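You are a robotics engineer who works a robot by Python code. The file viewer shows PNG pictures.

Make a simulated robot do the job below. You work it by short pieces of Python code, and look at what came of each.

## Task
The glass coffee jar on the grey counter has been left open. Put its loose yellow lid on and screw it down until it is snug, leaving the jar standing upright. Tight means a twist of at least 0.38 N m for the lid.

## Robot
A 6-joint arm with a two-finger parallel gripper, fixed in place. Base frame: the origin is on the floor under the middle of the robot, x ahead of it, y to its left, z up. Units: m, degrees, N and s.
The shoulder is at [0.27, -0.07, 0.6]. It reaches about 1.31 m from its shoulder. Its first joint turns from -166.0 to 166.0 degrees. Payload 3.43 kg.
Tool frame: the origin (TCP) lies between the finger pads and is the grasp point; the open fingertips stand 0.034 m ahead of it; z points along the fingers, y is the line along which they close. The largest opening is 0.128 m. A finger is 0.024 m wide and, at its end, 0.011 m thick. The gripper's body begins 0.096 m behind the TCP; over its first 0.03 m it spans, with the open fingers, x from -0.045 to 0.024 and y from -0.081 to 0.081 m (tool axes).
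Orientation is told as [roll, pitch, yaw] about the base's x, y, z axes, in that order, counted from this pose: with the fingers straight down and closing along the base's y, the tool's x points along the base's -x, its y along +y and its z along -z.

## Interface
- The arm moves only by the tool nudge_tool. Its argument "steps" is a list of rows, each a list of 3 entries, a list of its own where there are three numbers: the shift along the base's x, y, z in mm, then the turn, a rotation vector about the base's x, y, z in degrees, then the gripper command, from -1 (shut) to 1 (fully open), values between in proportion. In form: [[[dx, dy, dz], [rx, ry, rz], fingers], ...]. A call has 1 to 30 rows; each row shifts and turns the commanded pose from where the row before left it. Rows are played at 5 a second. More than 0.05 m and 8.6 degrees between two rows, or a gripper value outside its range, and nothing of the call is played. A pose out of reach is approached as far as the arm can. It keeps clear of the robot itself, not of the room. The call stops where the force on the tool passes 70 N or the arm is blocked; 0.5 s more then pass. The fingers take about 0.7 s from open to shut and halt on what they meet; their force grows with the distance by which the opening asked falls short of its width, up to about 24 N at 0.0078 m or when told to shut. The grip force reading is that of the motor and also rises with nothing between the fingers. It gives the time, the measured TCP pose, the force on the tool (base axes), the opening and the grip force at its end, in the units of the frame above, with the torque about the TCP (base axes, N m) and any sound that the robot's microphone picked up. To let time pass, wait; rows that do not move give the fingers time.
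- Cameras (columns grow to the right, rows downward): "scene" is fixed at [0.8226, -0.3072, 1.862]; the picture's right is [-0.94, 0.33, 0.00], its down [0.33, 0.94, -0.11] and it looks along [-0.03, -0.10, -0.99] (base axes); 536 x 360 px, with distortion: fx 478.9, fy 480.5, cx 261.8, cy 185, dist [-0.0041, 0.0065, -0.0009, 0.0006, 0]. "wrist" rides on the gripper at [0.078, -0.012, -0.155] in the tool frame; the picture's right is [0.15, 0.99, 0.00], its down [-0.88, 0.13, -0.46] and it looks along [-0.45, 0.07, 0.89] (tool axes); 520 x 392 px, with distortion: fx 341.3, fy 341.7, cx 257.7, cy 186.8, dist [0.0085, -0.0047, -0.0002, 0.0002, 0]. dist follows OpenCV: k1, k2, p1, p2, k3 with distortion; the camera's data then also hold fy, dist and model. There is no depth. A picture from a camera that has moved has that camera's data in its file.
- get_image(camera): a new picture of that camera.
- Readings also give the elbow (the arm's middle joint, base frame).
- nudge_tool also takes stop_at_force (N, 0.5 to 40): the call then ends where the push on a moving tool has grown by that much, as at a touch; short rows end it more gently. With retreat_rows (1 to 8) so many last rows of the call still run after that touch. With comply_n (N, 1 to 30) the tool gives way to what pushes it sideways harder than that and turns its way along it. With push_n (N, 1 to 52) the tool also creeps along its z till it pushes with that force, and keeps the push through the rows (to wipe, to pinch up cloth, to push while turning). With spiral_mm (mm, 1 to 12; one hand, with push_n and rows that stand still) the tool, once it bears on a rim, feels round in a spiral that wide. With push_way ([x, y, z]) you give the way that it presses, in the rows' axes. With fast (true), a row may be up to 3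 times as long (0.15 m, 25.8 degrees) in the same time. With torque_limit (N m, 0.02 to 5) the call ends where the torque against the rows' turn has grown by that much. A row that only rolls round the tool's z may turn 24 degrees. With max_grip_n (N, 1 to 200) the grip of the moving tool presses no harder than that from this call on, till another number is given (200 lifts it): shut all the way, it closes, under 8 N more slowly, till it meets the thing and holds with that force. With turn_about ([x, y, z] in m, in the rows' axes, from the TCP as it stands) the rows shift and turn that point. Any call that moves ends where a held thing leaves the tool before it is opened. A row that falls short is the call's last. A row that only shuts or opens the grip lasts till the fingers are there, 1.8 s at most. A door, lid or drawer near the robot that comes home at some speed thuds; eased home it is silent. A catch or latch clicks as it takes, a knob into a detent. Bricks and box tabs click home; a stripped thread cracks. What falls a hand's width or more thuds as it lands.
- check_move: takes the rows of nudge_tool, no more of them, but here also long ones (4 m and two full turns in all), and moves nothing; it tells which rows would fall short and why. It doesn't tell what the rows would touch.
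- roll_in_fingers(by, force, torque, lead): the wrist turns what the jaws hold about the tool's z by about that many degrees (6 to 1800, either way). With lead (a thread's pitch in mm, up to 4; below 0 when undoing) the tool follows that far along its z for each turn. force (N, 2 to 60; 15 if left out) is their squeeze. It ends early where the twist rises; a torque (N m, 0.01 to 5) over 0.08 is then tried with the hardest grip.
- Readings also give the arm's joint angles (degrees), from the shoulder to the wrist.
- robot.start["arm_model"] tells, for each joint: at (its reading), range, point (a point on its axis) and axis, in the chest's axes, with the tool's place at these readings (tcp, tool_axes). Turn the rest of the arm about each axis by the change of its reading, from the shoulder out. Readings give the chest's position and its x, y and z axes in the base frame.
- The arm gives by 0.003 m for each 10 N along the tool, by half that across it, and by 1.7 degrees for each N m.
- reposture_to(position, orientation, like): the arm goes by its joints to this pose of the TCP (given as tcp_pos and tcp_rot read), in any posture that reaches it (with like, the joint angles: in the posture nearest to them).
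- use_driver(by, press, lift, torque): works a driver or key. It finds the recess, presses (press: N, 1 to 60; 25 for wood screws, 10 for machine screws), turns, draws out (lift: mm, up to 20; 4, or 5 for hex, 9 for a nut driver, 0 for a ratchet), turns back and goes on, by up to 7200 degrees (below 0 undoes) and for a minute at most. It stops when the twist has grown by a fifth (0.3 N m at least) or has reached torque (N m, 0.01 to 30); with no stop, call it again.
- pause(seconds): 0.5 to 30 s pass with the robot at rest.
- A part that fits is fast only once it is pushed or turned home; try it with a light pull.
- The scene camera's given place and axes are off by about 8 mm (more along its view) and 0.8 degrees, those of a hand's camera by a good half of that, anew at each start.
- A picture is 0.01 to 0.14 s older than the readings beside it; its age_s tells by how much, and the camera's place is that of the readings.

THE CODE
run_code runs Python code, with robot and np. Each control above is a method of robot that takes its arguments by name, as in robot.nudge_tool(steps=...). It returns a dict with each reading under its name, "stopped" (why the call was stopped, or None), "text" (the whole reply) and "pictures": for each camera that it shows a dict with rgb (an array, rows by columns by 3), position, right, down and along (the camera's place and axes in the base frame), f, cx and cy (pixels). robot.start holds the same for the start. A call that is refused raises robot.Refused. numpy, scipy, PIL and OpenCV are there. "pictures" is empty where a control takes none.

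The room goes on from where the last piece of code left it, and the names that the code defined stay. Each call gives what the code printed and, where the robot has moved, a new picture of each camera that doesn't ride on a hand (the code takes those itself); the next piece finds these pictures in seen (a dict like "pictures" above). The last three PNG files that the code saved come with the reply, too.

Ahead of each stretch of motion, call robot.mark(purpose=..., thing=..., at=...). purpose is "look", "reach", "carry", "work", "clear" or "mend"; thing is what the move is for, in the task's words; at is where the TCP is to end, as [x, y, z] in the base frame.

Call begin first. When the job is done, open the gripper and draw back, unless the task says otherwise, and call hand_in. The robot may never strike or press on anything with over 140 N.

Request:
begin()

```text
The code runs in /workdir/runs/start0.
clock: 0.0
tcp_pos: [0.7757, 0.0699, 1.0717]
tcp_rot: [0.0, 0.1, 0.0]
force: [-0.6, -0.5, -0.6]
moment: [-0.03, -0.02, 0.03]
width: 0.1279
grip_force: 0.1
joint angles: [-15.7, 1.3, 0.0, 75.6, 0.0, 103.1, 15.7]
elbow: [0.326, -0.0533, 1.1719]
chest position: [0.2712, -0.0004, 0.5987]
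chest axes: [[1.0, 0.0002, -0.0015], [-0.0002, 1.0, 0.0004], [0.0015, -0.0004, 1.0]]
at 0 s; pictures: scene
```

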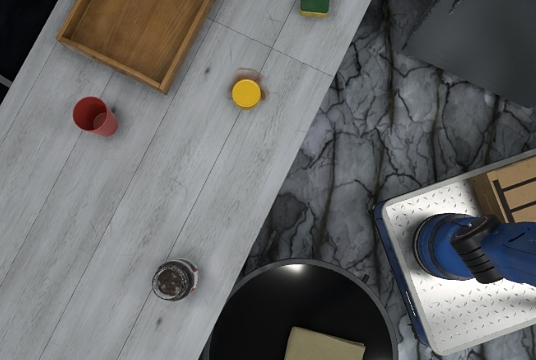

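```python
from PIL import Image
import cv2
s=robot.start
for k,v in s.items():
    if k!='pictures': print(k,v)
for k,v in s['pictures'].items():
    print(k,{a:b for a,b in v.items() if a!='rgb'})
sc=robot.get_image(camera='scene'); wr=robot.get_image(camera='wrist')
print(wr['text'])
P=wr['pictures']['wrist']; print({a:b for a,b in P.items() if a!='rgb'})
S=sc['pictures']['scene']
Image.fromarray(S['rgb']).resize((1608,1080),Image.LANCZOS).save('s.png')
Image.fromarray(P['rgb']).resize((1040,784),Image.LANCZOS).save('w.png')
```

```text
stopped None
text clock: 0.0
tcp_pos: [0.7757, 0.0699, 1.0717]
tcp_rot: [0.0, 0.1, 0.0]
force: [-0.6, -0.5, -0.6]
moment: [-0.03, -0.02, 0.03]
width: 0.1279
grip_force: 0.1
joint angles: [-15.7, 1.3, 0.0, 75.6, 0.0, 103.1, 15.7]
elbow: [0.326, -0.0533, 1.1719]
chest position: [0.2712, -0.0004, 0.5987]
chest axes: [[1.0, 0.0002, -0.0015], [-0.0002, 1.0, 0.0004], [0.0015, -0.0004, 1.0]]
clock 0.0
tcp_pos [0.7757, 0.0699, 1.0717]
tcp_rot [0.0, 0.1, 0.0]
force [-0.6, -0.5, -0.6]
moment [-0.03, -0.02, 0.03]
width 0.1279
grip_force 0.1
joint angles [-15.7, 1.3, 0.0, 75.6, 0.0, 103.1, 15.7]
elbow [0.326, -0.0533, 1.1719]
chest position [0.2712, -0.0004, 0.5987]
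chest axes [[1.0, 0.0002, -0.0015], [-0.0002, 1.0, 0.0004], [0.0015, -0.0004, 1.0]]
arm_model {'at': [-15.68, 1.31, 0.0, 75.6, 0.0, 103.07, 15.66], 'range': [[-164.0, 164.0], [-84.0, 118.0], [0.0, 0.0], [2.0, 147.0], [-164.0, 164.0], [-115.0, 115.0], [-172.0, 172.0]], 'point': [[-0.0007, -0.0698, -0.1634], [-0.0009, -0.0698, 0.0016], [0.0026, -0.0686, 0.1733], [0.054, -0.0539, 0.573], [0.1904, -0.0155, 0.6522], [0.5012, 0.0718, 0.7278], [0.5014, 0.0718, 0.6578]], 'axis': [[0.0015, -0.0004, -1.0], [-0.2702, 0.9628, -0.0008], [0.0, 0.0, 0.0], [-0.2702, 0.9628, -0.0008], [0.9374, 0.2633, 0.2279], [-0.2702, 0.9628, -0.0008], [0.002, -0.0003, -1.0]], 'slides': [False, False, False, False, False, False, False], 'tcp': [0.5017, 0.0717, 0.4768], 'tool_axes': [[-1.0, -0.0003, -0.002], [-0.0003, 1.0, -0.0003], [0.002, -0.0003, -1.0]]}
scene {'position': array([ 0.8226, -0.3072,  1.862 ]), 'right': array([-0.9444,  0.3288,  0.    ]), 'down': array([ 0.3269,  0.9392, -0.1052]), 'along': array([-0.0346, -0.0994, -0.9944]), 'f': 478.9, 'cx': 261.8, 'cy': 185.0, 'fy': 480.5, 'dist': array([-0.0041,  0.0065, -0.0009,  0.0006,  0.    ]), 'model': 'radial', 'age_s': 0.11}
wrist {'position': array([0.6972, 0.059 , 1.227 ]), 'right': array([-0.1477,  0.9891, -0.    ]), 'down': array([0.8804, 0.1315, 0.4558]), 'along': array([ 0.4507,  0.0672, -0.8901]), 'f': 341.3, 'cx': 257.7, 'cy': 186.8, 'fy': 341.7, 'dist': array([ 0.0085, -0.0047, -0.0002,  0.0002,  0.    ]), 'model': 'radial', 'age_s': 0.101}
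taken
{'position': array([0.6972, 0.059 , 1.227 ]), 'right': array([-0.1477,  0.9891, -0.    ]), 'down': array([0.8804, 0.1315, 0.4558]), 'along': array([ 0.4507,  0.0672, -0.8901]), 'f': 341.3, 'cx': 257.7, 'cy': 186.8, 'fy': 341.7, 'dist': array([ 0.0085, -0.0047, -0.0002,  0.0002,  0.    ]), 'model': 'radial', 'age_s': 0.101}
at 0 s; pictures: s.png, w.png
```

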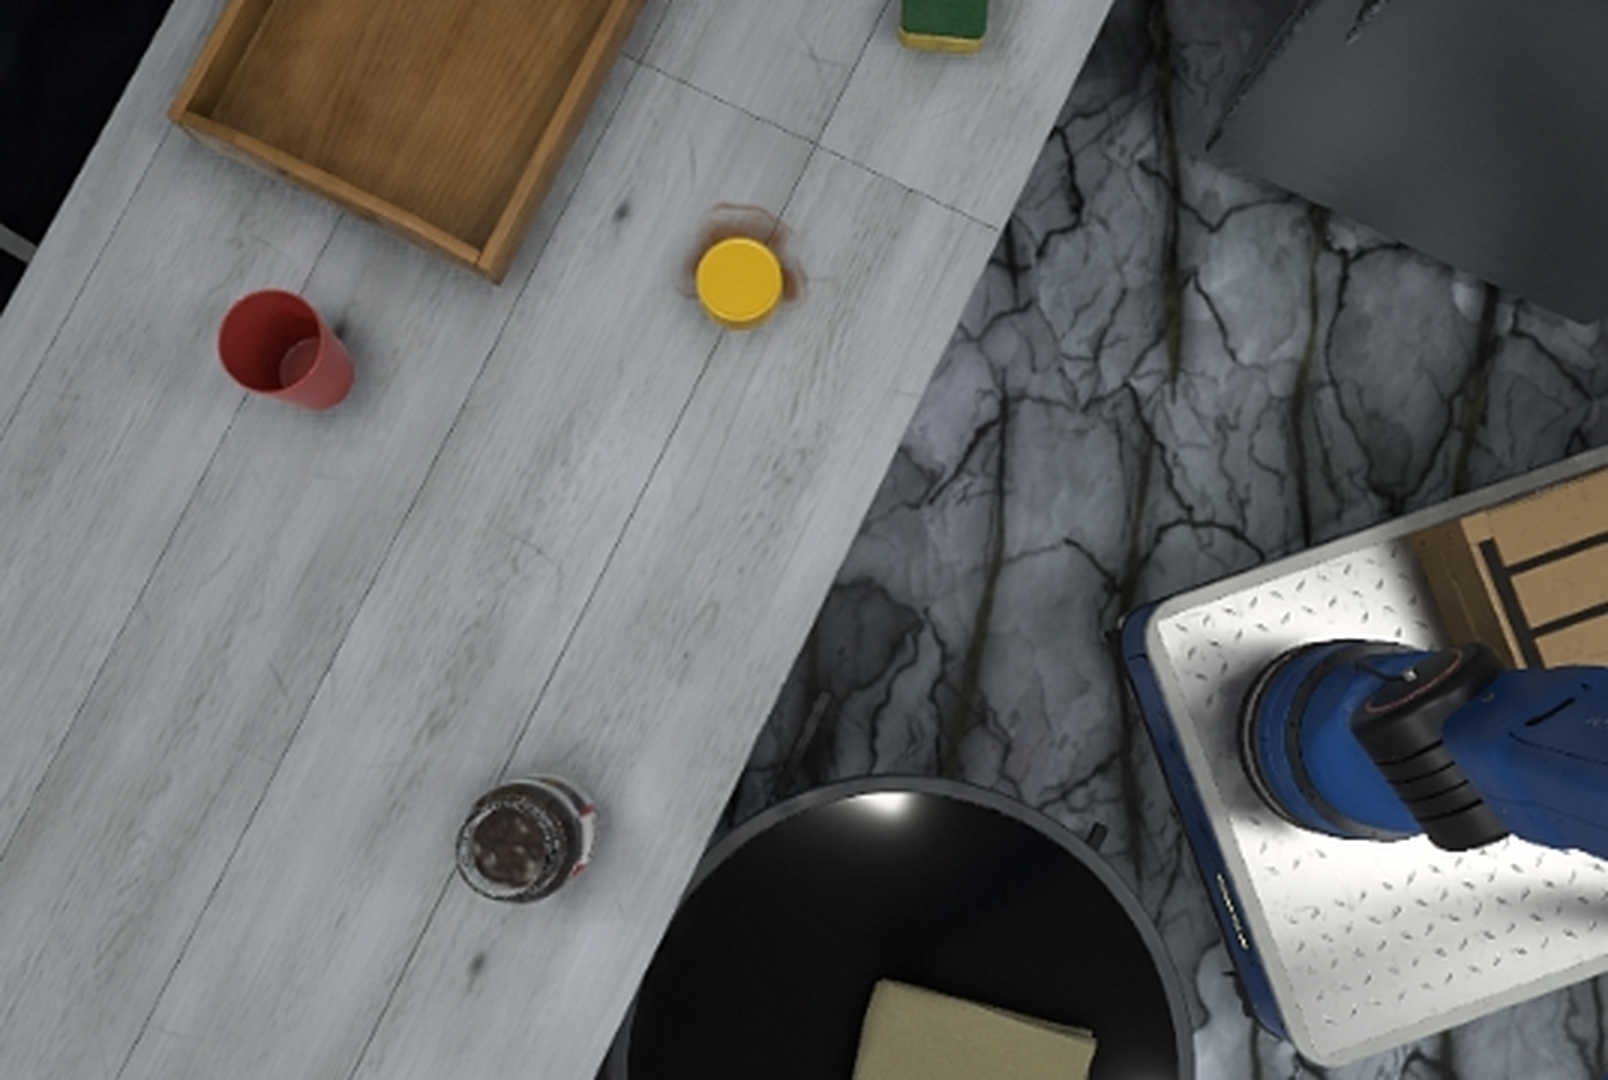

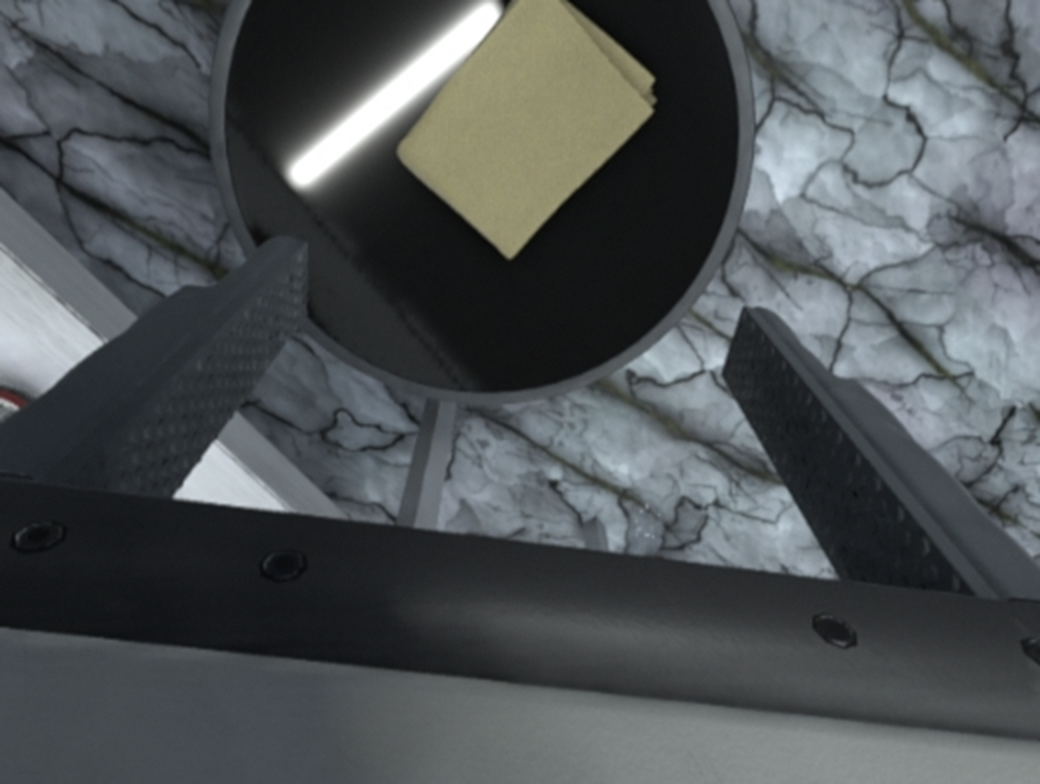

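```python
def ray(C,u,v):
    K=np.array([[C['f'],0,C['cx']],[0,C['fy'],C['cy']],[0,0,1]])
    p=cv2.undistortPoints(np.array([[[u,v]]],float),K,np.array(C['dist'],float))[0,0]
    d=p[0]*C['right']+p[1]*C['down']+C['along']
    return d/np.linalg.norm(d)
def hit(C,u,v,z):
    d=ray(C,u,v); return C['position']+d*(z-C['position'][2])/d[2]
def proj(C,X):
    X=np.atleast_2d(X)-C['position']
    R=np.array([C['right'],C['down'],C['along']])
    K=np.array([[C['f'],0,C['cx']],[0,C['fy'],C['cy']],[0,0,1]])
    return cv2.projectPoints((X@R.T).astype(float),np.zeros(3),np.zeros(3),K,np.array(C['dist'],float))[0][:,0]
S0=S;W0=P
f=lambda u,k:(u+.5)/k-.5
n=np.cross(ray(S,f(1113,3),0),ray(S,f(598,3),f(1078,3)))
for u,v in [(0,243),(105,345),(218,440),(295,512)]:
    d=ray(P,f(u,2),f(v,2)); t=n@(S['position']-P['position'])/(n@d); print(P['position']+t*d)
for z in (.7,.8,.85,.9,1.0):
    print(z,hit(S,f(739,3),f(280,3),z),hit(S,f(507,3),f(851,3),z))
def crop(C,u,v,r,name,k=10):
    im=Image.fromarray(C['rgb']).crop((u-r,v-r,u+r,v+r)).resize((2*r*k,2*r*k),Image.BICUBIC); im.save(name)
crop(S,246,93,32,'a.png',14);crop(S,175,280,32,'b.png',14)
```

```text
[ 0.87761776 -0.26322123  0.77923464]
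[ 0.94098896 -0.19956858  0.78541872]
[ 1.01391049 -0.12645038  0.78026826]
[ 1.07332075 -0.0668094   0.78287029]
0.7 [ 0.74388782 -0.65310415  0.7       ] [ 1.06993814 -0.2739988   0.7       ]
0.8 [ 0.75066167 -0.62333615  0.8       ] [ 1.04865258 -0.27685605  0.8       ]
0.85 [ 0.7540486  -0.60845215  0.85      ] [ 1.03800981 -0.27828467  0.85      ]
0.9 [ 0.75743553 -0.59356815  0.9       ] [ 1.02736703 -0.27971329  0.9       ]
1.0 [ 0.76420938 -0.56380015  1.        ] [ 1.00608147 -0.28257054  1.        ]
at 0 s; pictures: a.png, b.png
```

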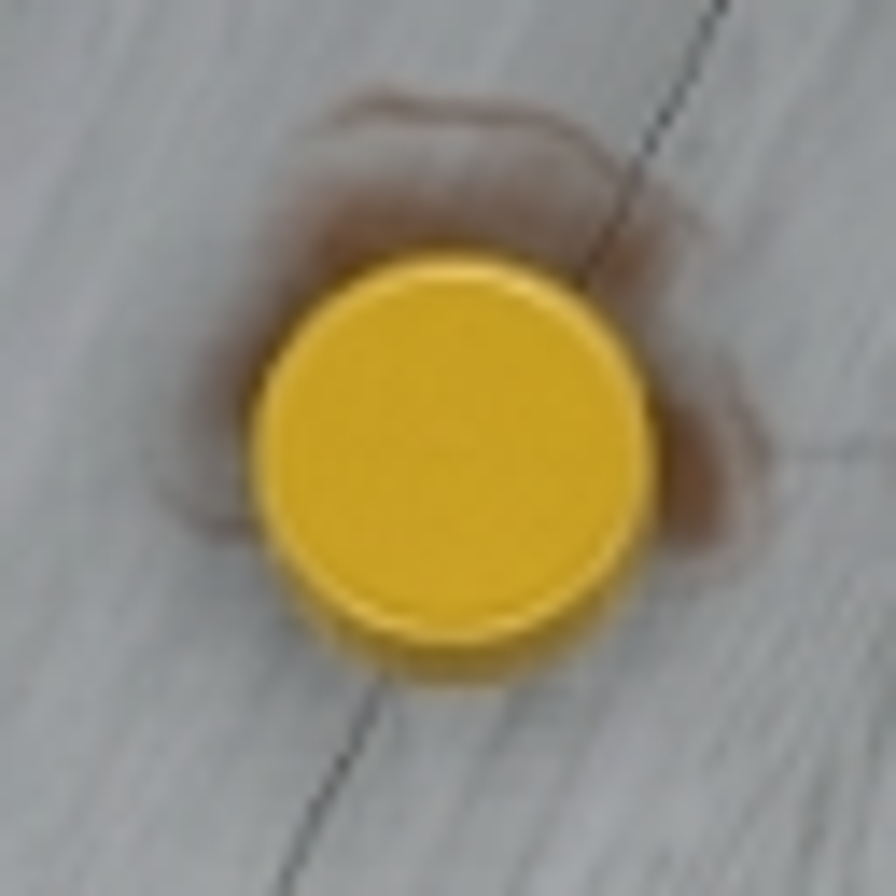

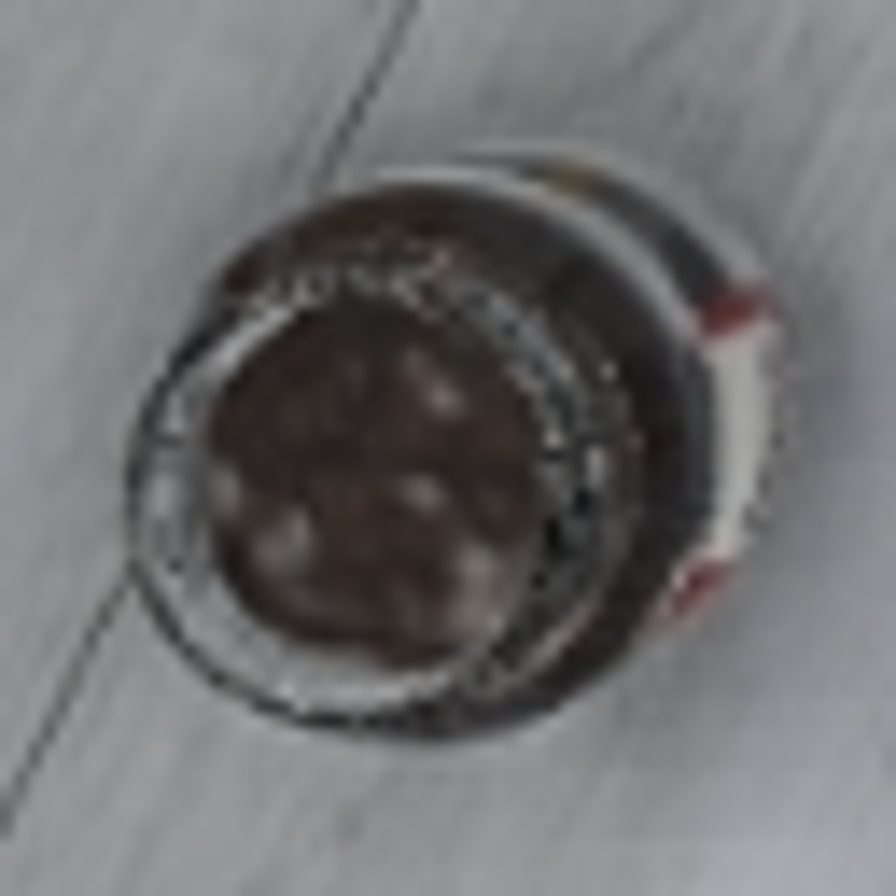

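```python
from scipy.spatial.transform import Rotation as Rot
R0=np.diag([-1.,1,-1])
def Rof(r): return Rot.from_euler('xyz',r,degrees=True)
last=robot.start; grip=1.0
def prof(n,ramp=.3):
    t=(np.arange(n)+.5)/n; v=np.minimum(1,np.minimum(t,1-t)/ramp); v=np.sin(v*np.pi/2); return v/v.sum()
def rows_to(p,rpy,g=None,n=None,vmax=42,wmax=7.5):
    d=(np.array(p)-np.array(last['tcp_pos']))*1000
    w=(Rof(rpy)*Rof(last['tcp_rot']).inv()).as_rotvec(degrees=True)
    if n is None:
        n=3
        while prof(n).max()*np.linalg.norm(d)>vmax or prof(n).max()*np.linalg.norm(w)>wmax: n+=1
    a=prof(n); g=grip if g is None else g
    return [[(d*k).tolist(),(w*k).tolist(),float(np.clip(grip+(g-grip)*c,-1,1))] for k,c in zip(a,np.cumsum(a))]
def go(rows,**kw):
    global last,grip
    last=robot.nudge_tool(steps=rows,**kw); grip=rows[-1][2]; print(last['text']); return last
views=[dict(C=W0,p=np.array(last['tcp_pos']),r=np.array(last['tcp_rot']),w=last['width'])]
def snap(name='w.png'):
    C=robot.get_image(camera='wrist')['pictures']['wrist']
    views.append(dict(C=C,p=np.array(last['tcp_pos']),r=np.array(last['tcp_rot']),w=last['width']))
    Image.fromarray(C['rgb']).resize((1560,1176),Image.BICUBIC).save(name); return C
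tgt=[0.755,-0.595,0.97]
rows=rows_to(tgt,[0,0,38]); print(len(rows)); print(robot.check_move(steps=rows)['text'])
robot.mark(purpose='reach',thing='yellow lid',at=tgt)
go(rows); W1=snap()
```

```text
21
every row is in reach
clock: 5.4
tcp_pos: [0.7532, -0.593, 0.9718]
tcp_rot: [0.2, -0.2, 37.9]
force: [0.3, 0.8, -0.3]
moment: [-0.05, -0.01, 0.01]
width: 0.1279
grip_force: 0.3
joint angles: [47.3, 19.1, 0.0, 64.2, 0.1, 96.7, -85.2]
elbow: [0.4279, -0.2399, 1.128]
joints allow a turn about the tool's z of: [250.0, -80.0]
chest position: [0.2713, -0.001, 0.5991]
chest axes: [[1.0, 0.0, -0.0016], [0.0, 1.0, 0.0022], [0.0016, -0.0022, 1.0]]
at 5 s; pictures: scene, w.png
```

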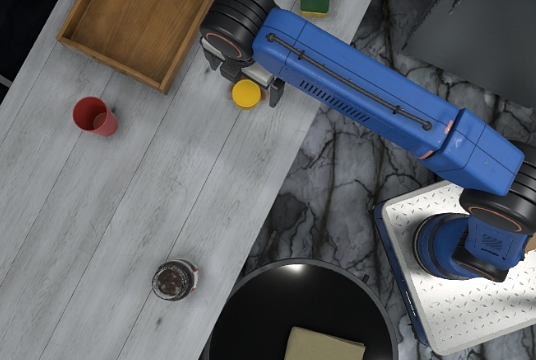

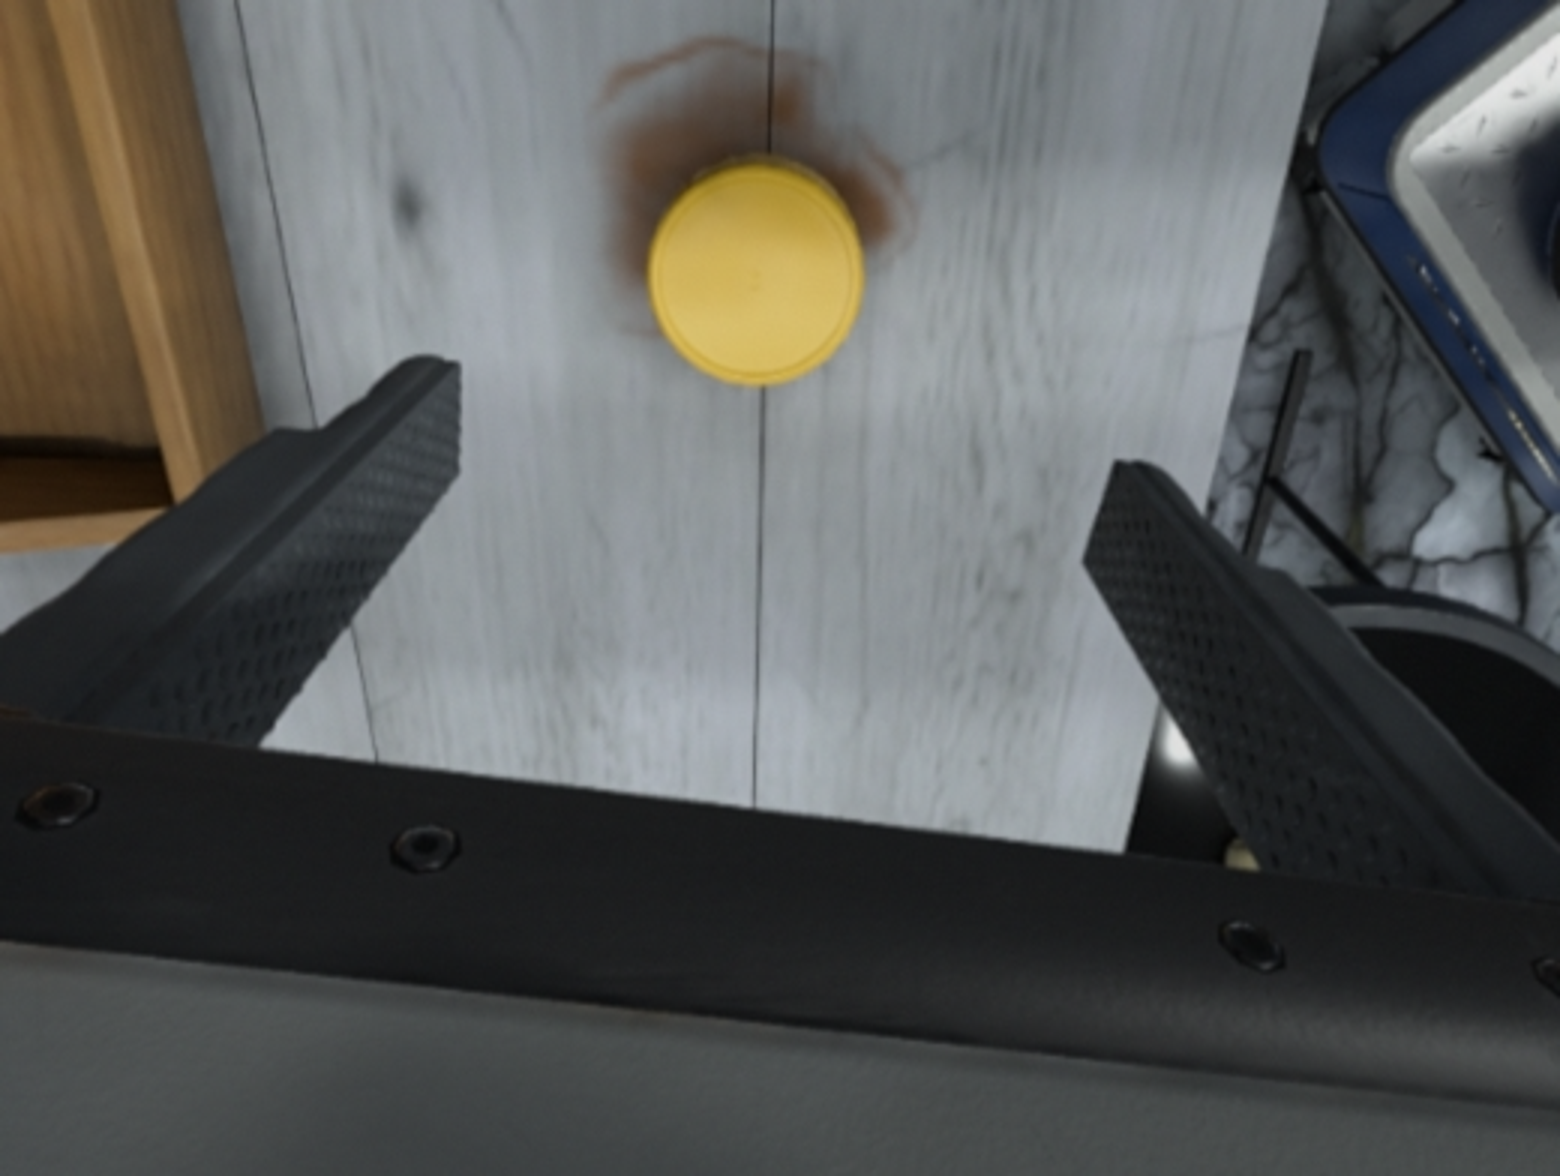

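```python
def tri(obs):
    A=np.zeros((3,3));b=np.zeros(3)
    for C,u,v in obs:
        d=ray(C,u,v);M=np.eye(3)-np.outer(d,d);A+=M;b+=M@C['position']
    X=np.linalg.solve(A,b)
    return X,[np.linalg.norm(np.cross(X-C['position'],ray(C,u,v))) for C,u,v in obs]
print(tri([(S0,214+f(453,14),61+f(452,14)),(W1,f(756,3),f(275,3))]))
print('knot',tri([(S0,f(622,3),f(212,3)),(W1,f(408,3),f(205,3))]))
for z in (.78,.79,.8,.81,.82):
    a,b=hit(W1,f(649,3),f(275,3),z),hit(W1,f(864,3),f(275,3),z)
    c,d=hit(S0,214+f(251,14),93,z),hit(S0,214+f(655,14),93,z)
    print(z,(a+b)/2,np.linalg.norm(a-b),(c+d)/2,np.linalg.norm(c-d))
def toolcam(V):
    R=Rof(V['r']).as_matrix()@R0; C=dict(V['C'])
    C['position']=R.T@(C['position']-V['p'])
    for k in('right','down','along'):C[k]=R.T@C[k]
    return C
for V in views:
    T=toolcam(V);print(T['position'],T['right'],T['down'],T['along'])
tips=np.array([[.012,-.064,.034],[-.012,-.064,.034],[.012,.064,.034],[-.012,.064,.034]])
print((proj(T,tips)+.5)*3)
for u,v in [(460,362),(460,470),(1116,461),(1084,561)]: print(hit(T,f(u,3),f(v,3),.034))
crop(W1,145,138,30,'a.png',14);crop(W1,372,170,30,'b.png',14)
```

```text
(array([ 0.7480611 , -0.61153883,  0.83243577]), [np.float64(0.005522138993850956), np.float64(0.005522138993851004)])
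knot (array([ 0.81444926, -0.69819177,  0.79831598]), [np.float64(0.005903478424424298), np.float64(0.005903478424424518)])
0.78 [ 0.75096385 -0.60170727  0.78      ] 0.0718683388140187 [ 0.74954367 -0.629372    0.78      ] 0.06691597720150083
0.79 [ 0.74944078 -0.60309914  0.79      ] 0.06980552771143493 [ 0.75021886 -0.62639444  0.79      ] 0.0662975300924297
0.8 [ 0.74791771 -0.60449101  0.8       ] 0.06774271660885108 [ 0.75089406 -0.62341688  0.8       ] 0.06567908298335844
0.81 [ 0.74639464 -0.60588288  0.81      ] 0.06567990550626739 [ 0.75156926 -0.62043932  0.81      ] 0.0650606358742873
0.82 [ 0.74487156 -0.60727475  0.82      ] 0.06361709440368361 [ 0.75224446 -0.61746176  0.82      ] 0.06444218876521614
[ 0.07877093 -0.0109     -0.15516276] [1.47699775e-01 9.89100000e-01 2.57785000e-04] [-0.87960314  0.1315     -0.45733589] [-0.45225283  0.0672      0.88931202]
[ 0.07822635 -0.01061798 -0.15691204] [ 1.44323148e-01  9.89461625e-01 -2.49940267e-04] [-0.88169625  0.12852407 -0.45407921] [-0.44926618  0.06584872  0.89100894]
[[ 448.76498342  378.12841641]
 [ 448.66357293  492.54872112]
 [1096.09155319  468.13201957]
 [1063.4603659   573.55933588]]
[ 0.01541747 -0.06176835  0.034     ]
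[-0.00681963 -0.06163542  0.034     ]
[0.01395287 0.06761371 0.034     ]
[-0.00860552  0.06758111  0.034     ]
at 5 s; pictures: a.png, b.png
```

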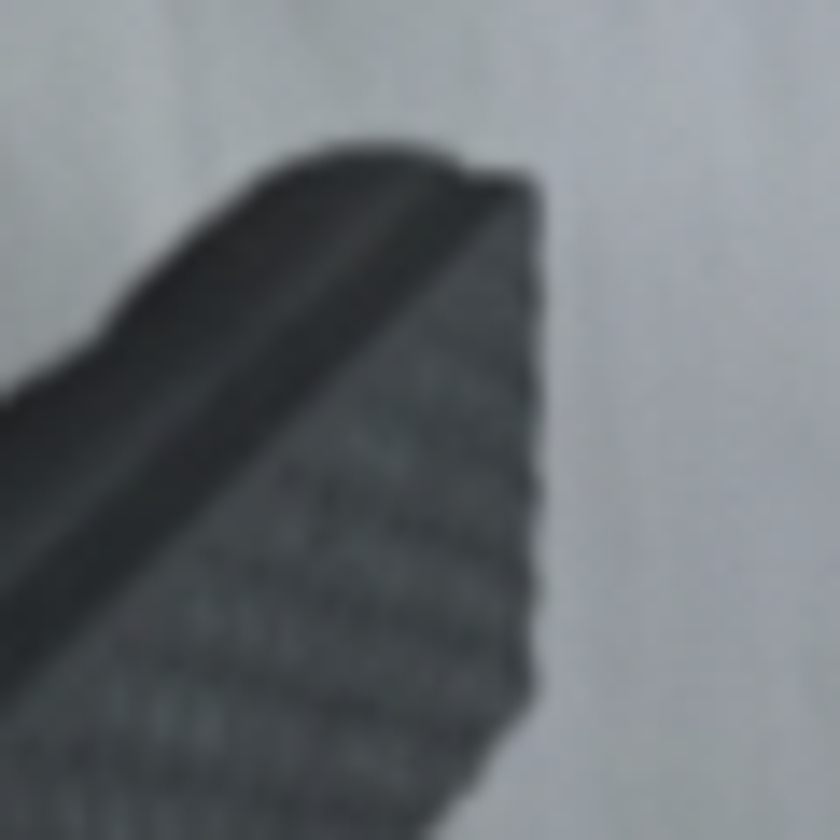

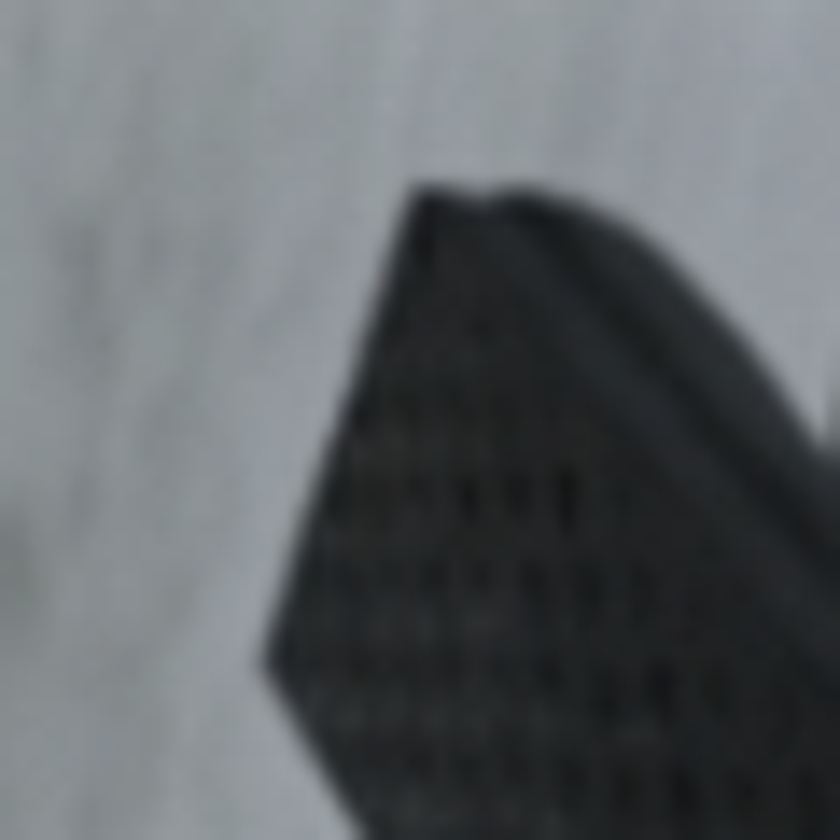

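```python
tgt=[0.751,-0.607,0.882]
robot.mark(purpose='reach',thing='yellow lid',at=tgt)
go(rows_to(tgt,[0,0,75],g=0.45)); W2=snap()
T=toolcam(views[-1]);print(T['position'],T['right'],T['down'],T['along'])
```

```text
clock: 7.5
tcp_pos: [0.7487, -0.6074, 0.882]
tcp_rot: [-0.3, 0.2, 75.1]
force: [0.0, -0.1, 0.8]
moment: [0.01, -0.01, 0.05]
width: 0.0917
grip_force: 0.0
joint angles: [48.2, 18.6, 0.0, 75.6, 0.1, 85.2, -123.2]
elbow: [0.4226, -0.2374, 1.1297]
joints allow a turn about the tool's z of: [290.0, -50.0]
chest position: [0.2713, -0.0009, 0.5991]
chest axes: [[1.0, 0.0, -0.0016], [0.0, 1.0, 0.0022], [0.0016, -0.0022, 1.0]]
[ 0.07627882 -0.01133755 -0.15437743] [1.44257375e-01 9.89488455e-01 6.22670342e-04] [-0.87968126  0.12850988 -0.4578526 ] [-0.45309036  0.06550716  0.88899303]
at 8 s; pictures: scene, w.png
```

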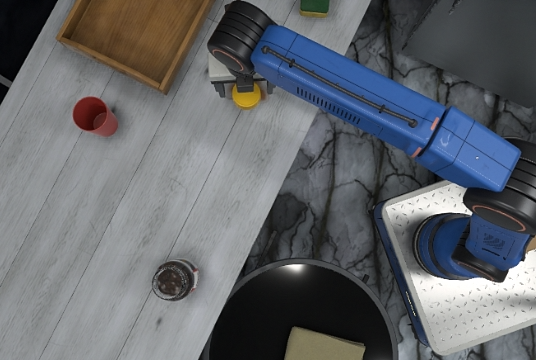

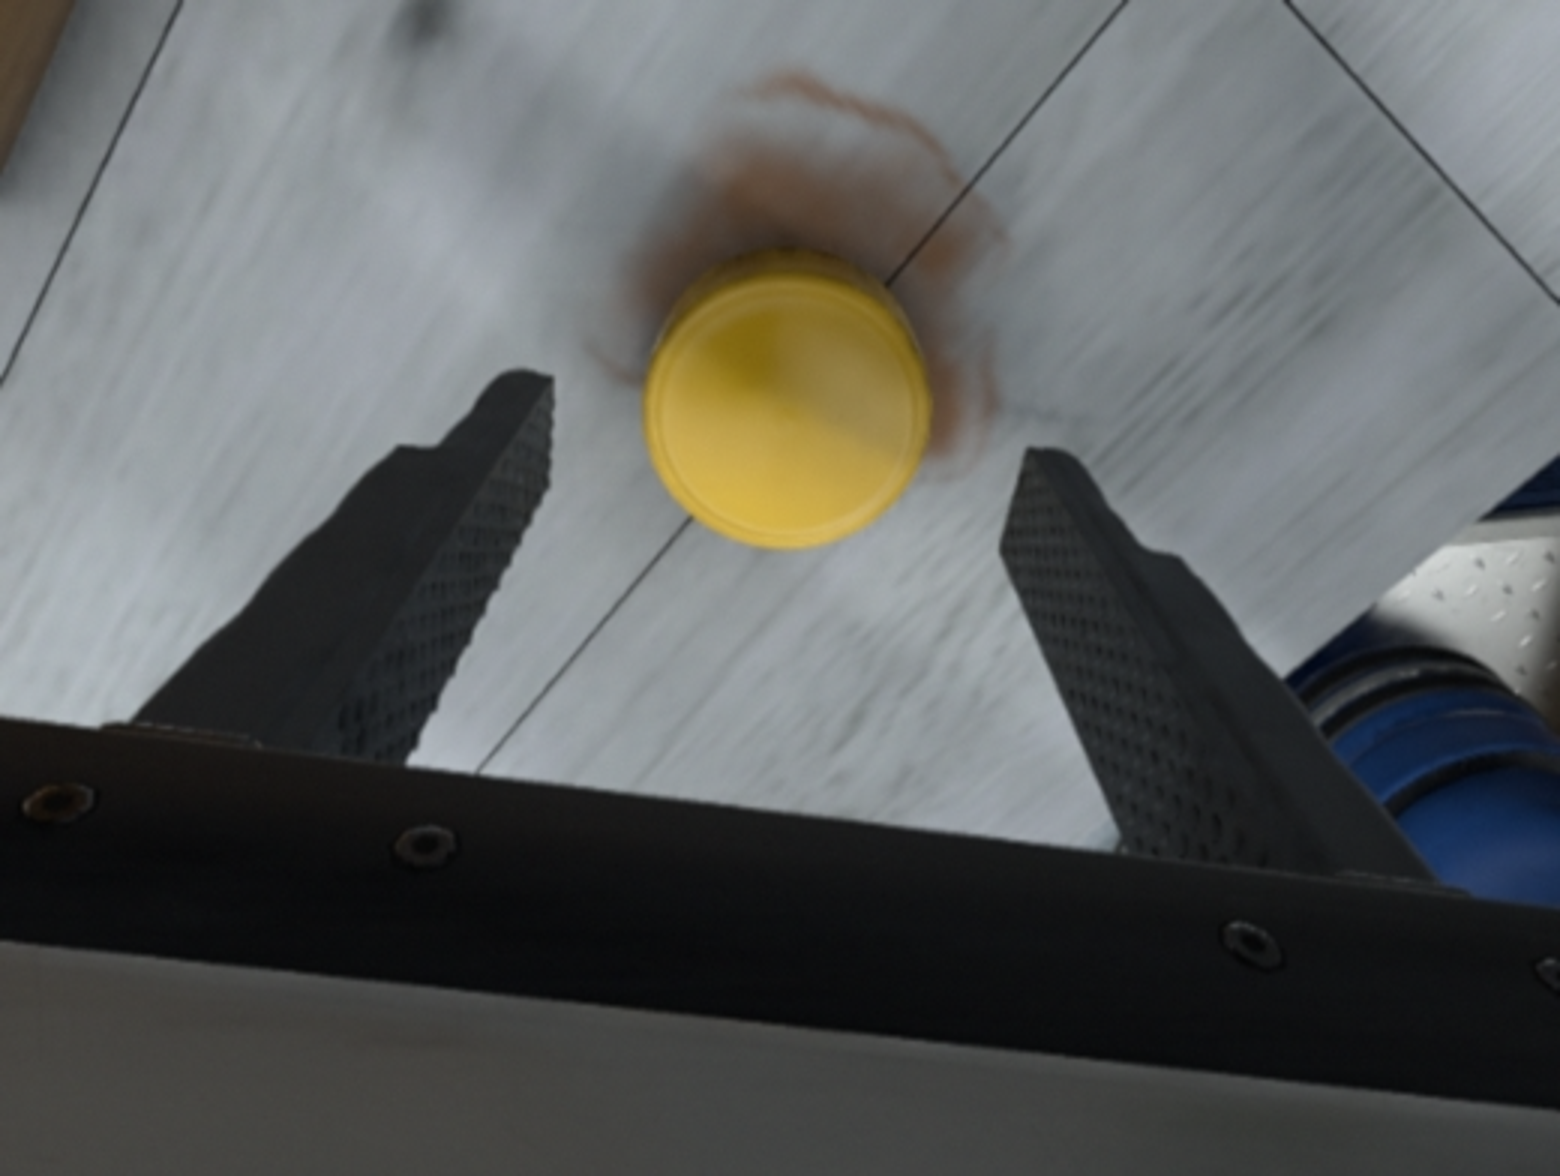

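```python
from scipy.optimize import least_squares
from scipy import ndimage as ndi
def ortho(C,cx,cy,z,half,res):
    n=int(2*half/res); g=(np.arange(n)-n/2+.5)*res
    X,Y=np.meshgrid(cx+g,cy-g); uv=proj(C,np.c_[X.ravel(),Y.ravel(),np.full(n*n,z)]).reshape(n,n,2).astype(np.float32)
    return cv2.remap(C['rgb'],uv[...,0],uv[...,1],cv2.INTER_CUBIC),uv
def matches(A,B,cx,cy,z,maskA,maskB,half=.2,res=.0008,w=22,sr=14,thr=.7):
    a,ua=ortho(A,cx,cy,z,half,res);b,ub=ortho(B,cx,cy,z,half,res)
    ma=cv2.remap(maskA,ua[...,0],ua[...,1],cv2.INTER_NEAREST);mb=cv2.remap(maskB,ub[...,0],ub[...,1],cv2.INTER_NEAREST)
    hp=lambda x:(lambda g:ndi.gaussian_filter(g,1)-ndi.gaussian_filter(g,5))(x.astype(np.float32).mean(2))
    a=hp(a);b=hp(b);out=[];n=len(a)
    for i in range(w+sr,n-w-sr,16):
        for j in range(w+sr,n-w-sr,16):
            if ma[i-w-6:i+w+7,j-w-6:j+w+7].min()==0 or mb[i-w-8:i+w+9,j-w-8:j+w+9].min()==0: continue
            r=cv2.matchTemplate(b[i-w-sr:i+w+sr+1,j-w-sr:j+w+sr+1],a[i-w:i+w+1,j-w:j+w+1],cv2.TM_CCOEFF_NORMED)
            y,x=np.unravel_index(r.argmax(),r.shape)
            if r.max()<thr or min(x,y)<1 or max(x,y)>2*sr-1: continue
            H=-np.array([[r[y,x+1]+r[y,x-1]-2*r[y,x],(r[y+1,x+1]+r[y-1,x-1]-r[y+1,x-1]-r[y-1,x+1])/4],[0,r[y+1,x]+r[y-1,x]-2*r[y,x]]]);H[1,0]=H[0,1]
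            if np.linalg.eigvalsh(H)[0]<.012: continue
            d=np.linalg.solve(H,[(r[y,x+1]-r[y,x-1])/2,(r[y+1,x]-r[y-1,x])/2])
            q=[[i+y-sr+d[1]],[j+x-sr+d[0]]]
            out.append([*ua[i,j],ndi.map_coordinates(ub[...,0],q,order=1)[0],ndi.map_coordinates(ub[...,1],q,order=1)[0]])
    return np.array(out)
def cmask(C):
    im=C['rgb'].astype(int); m=((im.mean(2)>75)&(im[...,0]-im[...,2]<45)).astype(np.uint8); m[275:]=0
    return cv2.morphologyEx(m,cv2.MORPH_CLOSE,np.ones((5,5),np.uint8))
m1=cmask(W1);m1[:,410:]=0
M12=matches(W1,W2,.75,-.58,.795,m1,cmask(W2));print(len(M12))
def hits(C,uv,z):
    K=np.array([[C['f'],0,C['cx']],[0,C['fy'],C['cy']],[0,0,1]])
    p=cv2.undistortPoints(np.ascontiguousarray(uv,float).reshape(-1,1,2),K,np.array(C['dist'],float))[:,0]
    d=p[:,:1]*C['right']+p[:,1:]*C['down']+C['along']
    return C['position']+d*((z-C['position'][2])/d[:,2:])
def corr(C,e):
    R=np.array([C['right'],C['down'],C['along']]).T; D=dict(C); D['position']=C['position']+R@e[:3]
    R2=R@Rot.from_rotvec(e[3:6]).as_matrix(); D['right'],D['down'],D['along']=R2.T; return D
Ts=[toolcam(V) for V in views]
TN=dict(Ts[0]);TN['position']=np.array([.078,-.0117,-.155])
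Rm=Rot.from_matrix([np.array([T['right'],T['down'],T['along']]).T for T in Ts]).mean().as_matrix();TN['right'],TN['down'],TN['along']=Rm.T
print(Rm.T)
tipuv=f(np.array([(461,361),(460,474),(1114,460),(1083,562),(554,376),(551,486),(1026,447),(1000,550)],float),3)
def res(x,show=False):
    e=x[:6];z=x[6];hw=x[7]
    A=corr(W1,e);B=corr(W2,e);B['position']=B['position']+x[8:11]
    r1=(proj(B,hits(A,M12[:,:2],z))-M12[:,2:]).ravel()/.4
    tp=np.array([[sx*hw,sy*w/2,.034+x[11]] for w in(.1279,.0917) for sy in(-1,1) for sx in(1,-1)])
    r2=(proj(corr(TN,e),tp)-tipuv).ravel()/.5
    if show: print(np.median(abs(r1))*.4,np.round(r2*.5,1))
    return np.r_[r1,r2,e[:3]/.003,e[3:]/.006,x[8:11]/sg,x[11]/.001]
for sg in(1e-4,1e-3):
    o=least_squares(res,np.r_[np.zeros(6),.795,.0115,0,0,0,0],loss='soft_l1',x_scale=.001);print(np.round(o.x,4),o.cost);res(o.x,True)
    if sg==1e-4:E=o.x[:6];ZC=o.x[6]
def toolpose(C):
    R=np.array([C['right'],C['down'],C['along']]).T@Rm.T
    return C['position']-R@TN['position'],Rot.from_matrix(R@R0).as_euler('xyz',degrees=True)
for V in views: print(toolpose(V['C']),V['p'],V['r'])
crop(W2,262,134,60,'a.png',9)
```

```text
24
[[ 1.45435581e-01  9.89367701e-01  2.12244720e-04]
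 [-8.80306050e-01  1.29501587e-01 -4.56388647e-01]
 [-4.51563673e-01  6.61883077e-02  8.89780511e-01]]
[-0.0033  0.0047  0.0015  0.01    0.0061 -0.0062  0.7939  0.0114  0.
 -0.      0.      0.    ] 13.586705883724271
0.07618996889689811 [ 0.1  0.5 -0.2 -0.1  0.5 -0.1 -0.3 -0.1  1.2  0.3 -0.1  0.3  0.1 -0.2
 -0.9 -0.1]
[-2.100e-03  2.700e-03  1.400e-03  0.000e+00  9.000e-04 -7.700e-03
  7.959e-01  1.140e-02  1.100e-03 -0.000e+00  4.000e-04 -0.000e+00] 10.641797236698789
0.04793124826889539 [-0.   0.4 -0.2 -0.2  0.6 -0.1 -0.2 -0.1  1.   0.2 -0.1  0.2  0.1 -0.2
 -1.  -0.1]
(array([0.77504914, 0.07087475, 1.07194482]), array([0.00293678, 0.04311962, 0.13006786])) [0.7757 0.0699 1.0717] [0.  0.1 0. ]
(array([ 0.75207594, -0.59258547,  0.97350118]), array([ 0.20646307, -0.04699394, 37.83877138])) [ 0.7532 -0.593   0.9718] [ 0.2 -0.2 37.9]
(array([ 0.74897668, -0.6054189 ,  0.88150525]), array([-0.30928508,  0.10372741, 75.0322123 ])) [ 0.7487 -0.6074  0.882 ] [-0.3  0.2 75.1]
at 8 s; pictures: a.png
```

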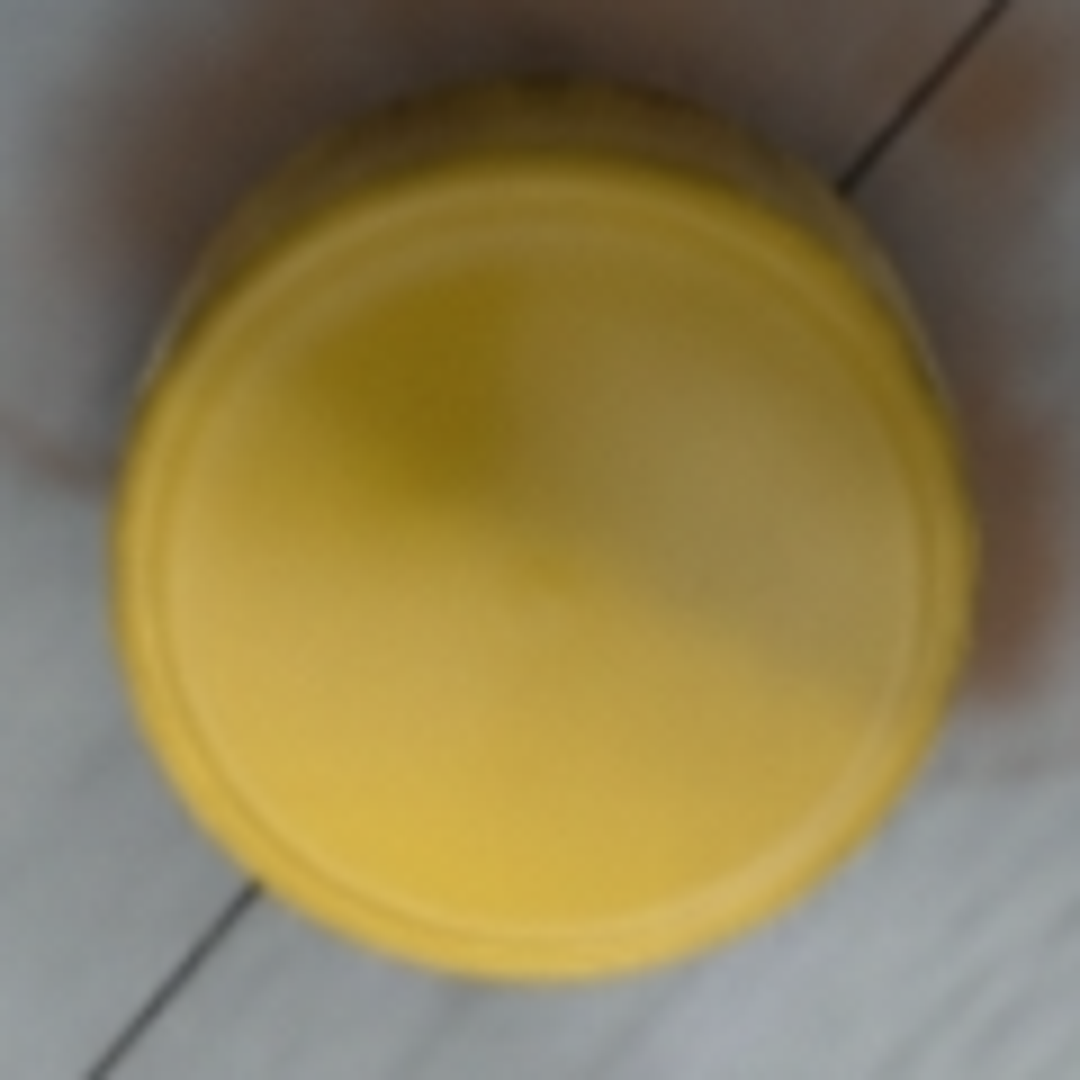

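```python
def circ(P):
    o=least_squares(lambda x:np.hypot(P[:,0]-x[0],P[:,1]-x[1])-x[2],[*P[:,:2].mean(0),.03],loss='soft_l1',f_scale=.0003);return o.x,np.std(o.fun)
def yedge(C,u,v,r0,r1,angs):
    im=C['rgb'].astype(float);y=(im[...,0]+im[...,1])/2-im[...,2];out=[]
    for a in np.radians(angs):
        r=np.arange(r0,r1,.1);p=ndi.map_coordinates(y,[v+r*np.sin(a),u+r*np.cos(a)],order=3)
        k=ndi.gaussian_filter1d(p,6,order=1).argmin();out.append([u+r[k]*np.cos(a),v+r[k]*np.sin(a)])
    return np.array(out)
e1=yedge(W1,251.5,91.5,30,42,np.arange(-10,195,5));e2=yedge(W2,262,137,40,54,np.arange(-5,190,5))
for nm,e,dp,zc in(('a',E,np.zeros(3),ZC),('b',o.x[:6],o.x[8:11],o.x[6])):
    A=corr(W1,e);B=corr(W2,e);A['position']=A['position']-dp;zc=zc-dp[2]
    for z in(.808,.812,.816,.82): print(nm,z,np.round(circ(hits(A,e1,z))[0],4),np.round(circ(hits(B,e2,z))[0],4))
    bot=np.array([(545,76),(845,196),(245,195),(400,102),(700,102)])/9+[202,74]-.5
    print(zc,hits(B,bot,zc)[:,:2]);
    for z in(.808,.812,.816,.82):
        c=circ(hits(B,e2,z))[0];print(z,np.round(np.linalg.norm(hits(B,bot,zc)[:,:2]-c[:2],axis=1)-c[2],4))
```

```text
a 0.808 [ 0.7505 -0.605   0.0334] [ 0.7492 -0.6023  0.0336]
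a 0.812 [ 0.7499 -0.6056  0.033 ] [ 0.7491 -0.6036  0.033 ]
a 0.816 [ 0.7493 -0.6061  0.0325] [ 0.749  -0.6049  0.0324]
a 0.82 [ 0.7487 -0.6067  0.0321] [ 0.7489 -0.6063  0.0319]
0.793908646562157 [[ 0.7451561  -0.63858614]
 [ 0.72278378 -0.62707732]
 [ 0.76936319 -0.63213998]
 [ 0.75646304 -0.63784889]
 [ 0.73347807 -0.6353865 ]]
0.808 [0.0029 0.0026 0.0024 0.0027 0.003 ]
0.812 [0.0022 0.0022 0.002  0.002  0.0024]
0.816 [0.0014 0.0018 0.0015 0.0013 0.0017]
0.82 [0.0007 0.0015 0.0011 0.0006 0.0011]
b 0.808 [ 0.7507 -0.6045  0.0333] [ 0.7494 -0.6017  0.0336]
b 0.812 [ 0.7501 -0.605   0.0329] [ 0.7493 -0.6031  0.033 ]
b 0.816 [ 0.7495 -0.6056  0.0325] [ 0.7492 -0.6044  0.0324]
b 0.82 [ 0.7489 -0.6061  0.0321] [ 0.749  -0.6058  0.0318]
0.7955083255697444 [[ 0.74537502 -0.63835148]
 [ 0.72319966 -0.62692234]
 [ 0.76941463 -0.63193966]
 [ 0.75659494 -0.63761773]
 [ 0.73379715 -0.63517465]]
0.808 [0.0033 0.0028 0.0027 0.003  0.0034]
0.812 [0.0025 0.0024 0.0022 0.0023 0.0026]
0.816 [0.0017 0.0019 0.0017 0.0016 0.0019]
0.82 [0.0009 0.0015 0.0013 0.0008 0.0012]
at 8 s; pictures: none, as the robot has not moved
```

```python
def rows_by(d,w=(0,0,0),g=None,n=5):
    a=prof(n); g=grip if g is None else g; d=np.array(d,float);w=np.array(w,float)
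    return [[(d*k).tolist(),(w*k).tolist(),float(np.clip(grip+(g-grip)*c,-1,1))] for k,c in zip(a,np.cumsum(a))]
robot.mark(purpose='reach',thing='yellow lid',at=[0.749,-0.606,0.833])
go(rows_by([0,-.5,-48.5],[.25,-.12,0],n=6),stop_at_force=6); W3=snap()
print(toolpose(W3))
TC=corr(TN,E)
c=proj(TC,[0,0,.014])[0]; e3=yedge(W3,c[0],c[1],55,75,np.arange(-5,190,5))
for z in(.01,.012,.014,.016): print(z,circ(hits(TC,e3,z)))
for z in(.816,.82,.824): print(z,circ(hits(corr(W3,E),e3,z)))
```

```text
clock: 9.8
tcp_pos: [0.7518, -0.6081, 0.8352]
tcp_rot: [-0.3, 0.2, 75.1]
force: [0.3, -1.0, 2.2]
moment: [-0.01, 0.11, 0.06]
width: 0.0919
grip_force: 0.0
joint angles: [48.2, 19.0, 0.0, 80.6, 0.1, 79.9, -123.2]
elbow: [0.4213, -0.2398, 1.1288]
joints allow a turn about the tool's z of: [290.0, -40.0]
chest position: [0.2713, -0.001, 0.5991]
chest axes: [[1.0, 0.0, -0.0016], [0.0, 1.0, 0.0023], [0.0016, -0.0023, 1.0]]
(array([ 0.75047553, -0.60658344,  0.83480545]), array([-0.25178679,  0.10349614, 74.92412555]))
0.01 (array([-0.00250659,  0.00085632,  0.03034121]), np.float64(0.0034424001412615844))
0.012 (array([-0.00341113,  0.00103872,  0.03070741]), np.float64(0.00348445915107084))
0.014 (array([-0.00431571,  0.00122111,  0.03107359]), np.float64(0.003526511391550059))
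0.016 (array([-0.00522031,  0.00140351,  0.03143978]), np.float64(0.003568561425338421))
0.816 (array([ 0.75066426, -0.59999236,  0.03194397]), np.float64(0.0036245612750264865))
0.82 (array([ 0.7505302 , -0.60181951,  0.03121263]), np.float64(0.0035406309939930835))
0.824 (array([ 0.75039618, -0.60364659,  0.03048128]), np.float64(0.003456688272554847))
at 10 s; pictures: scene, w.png
```

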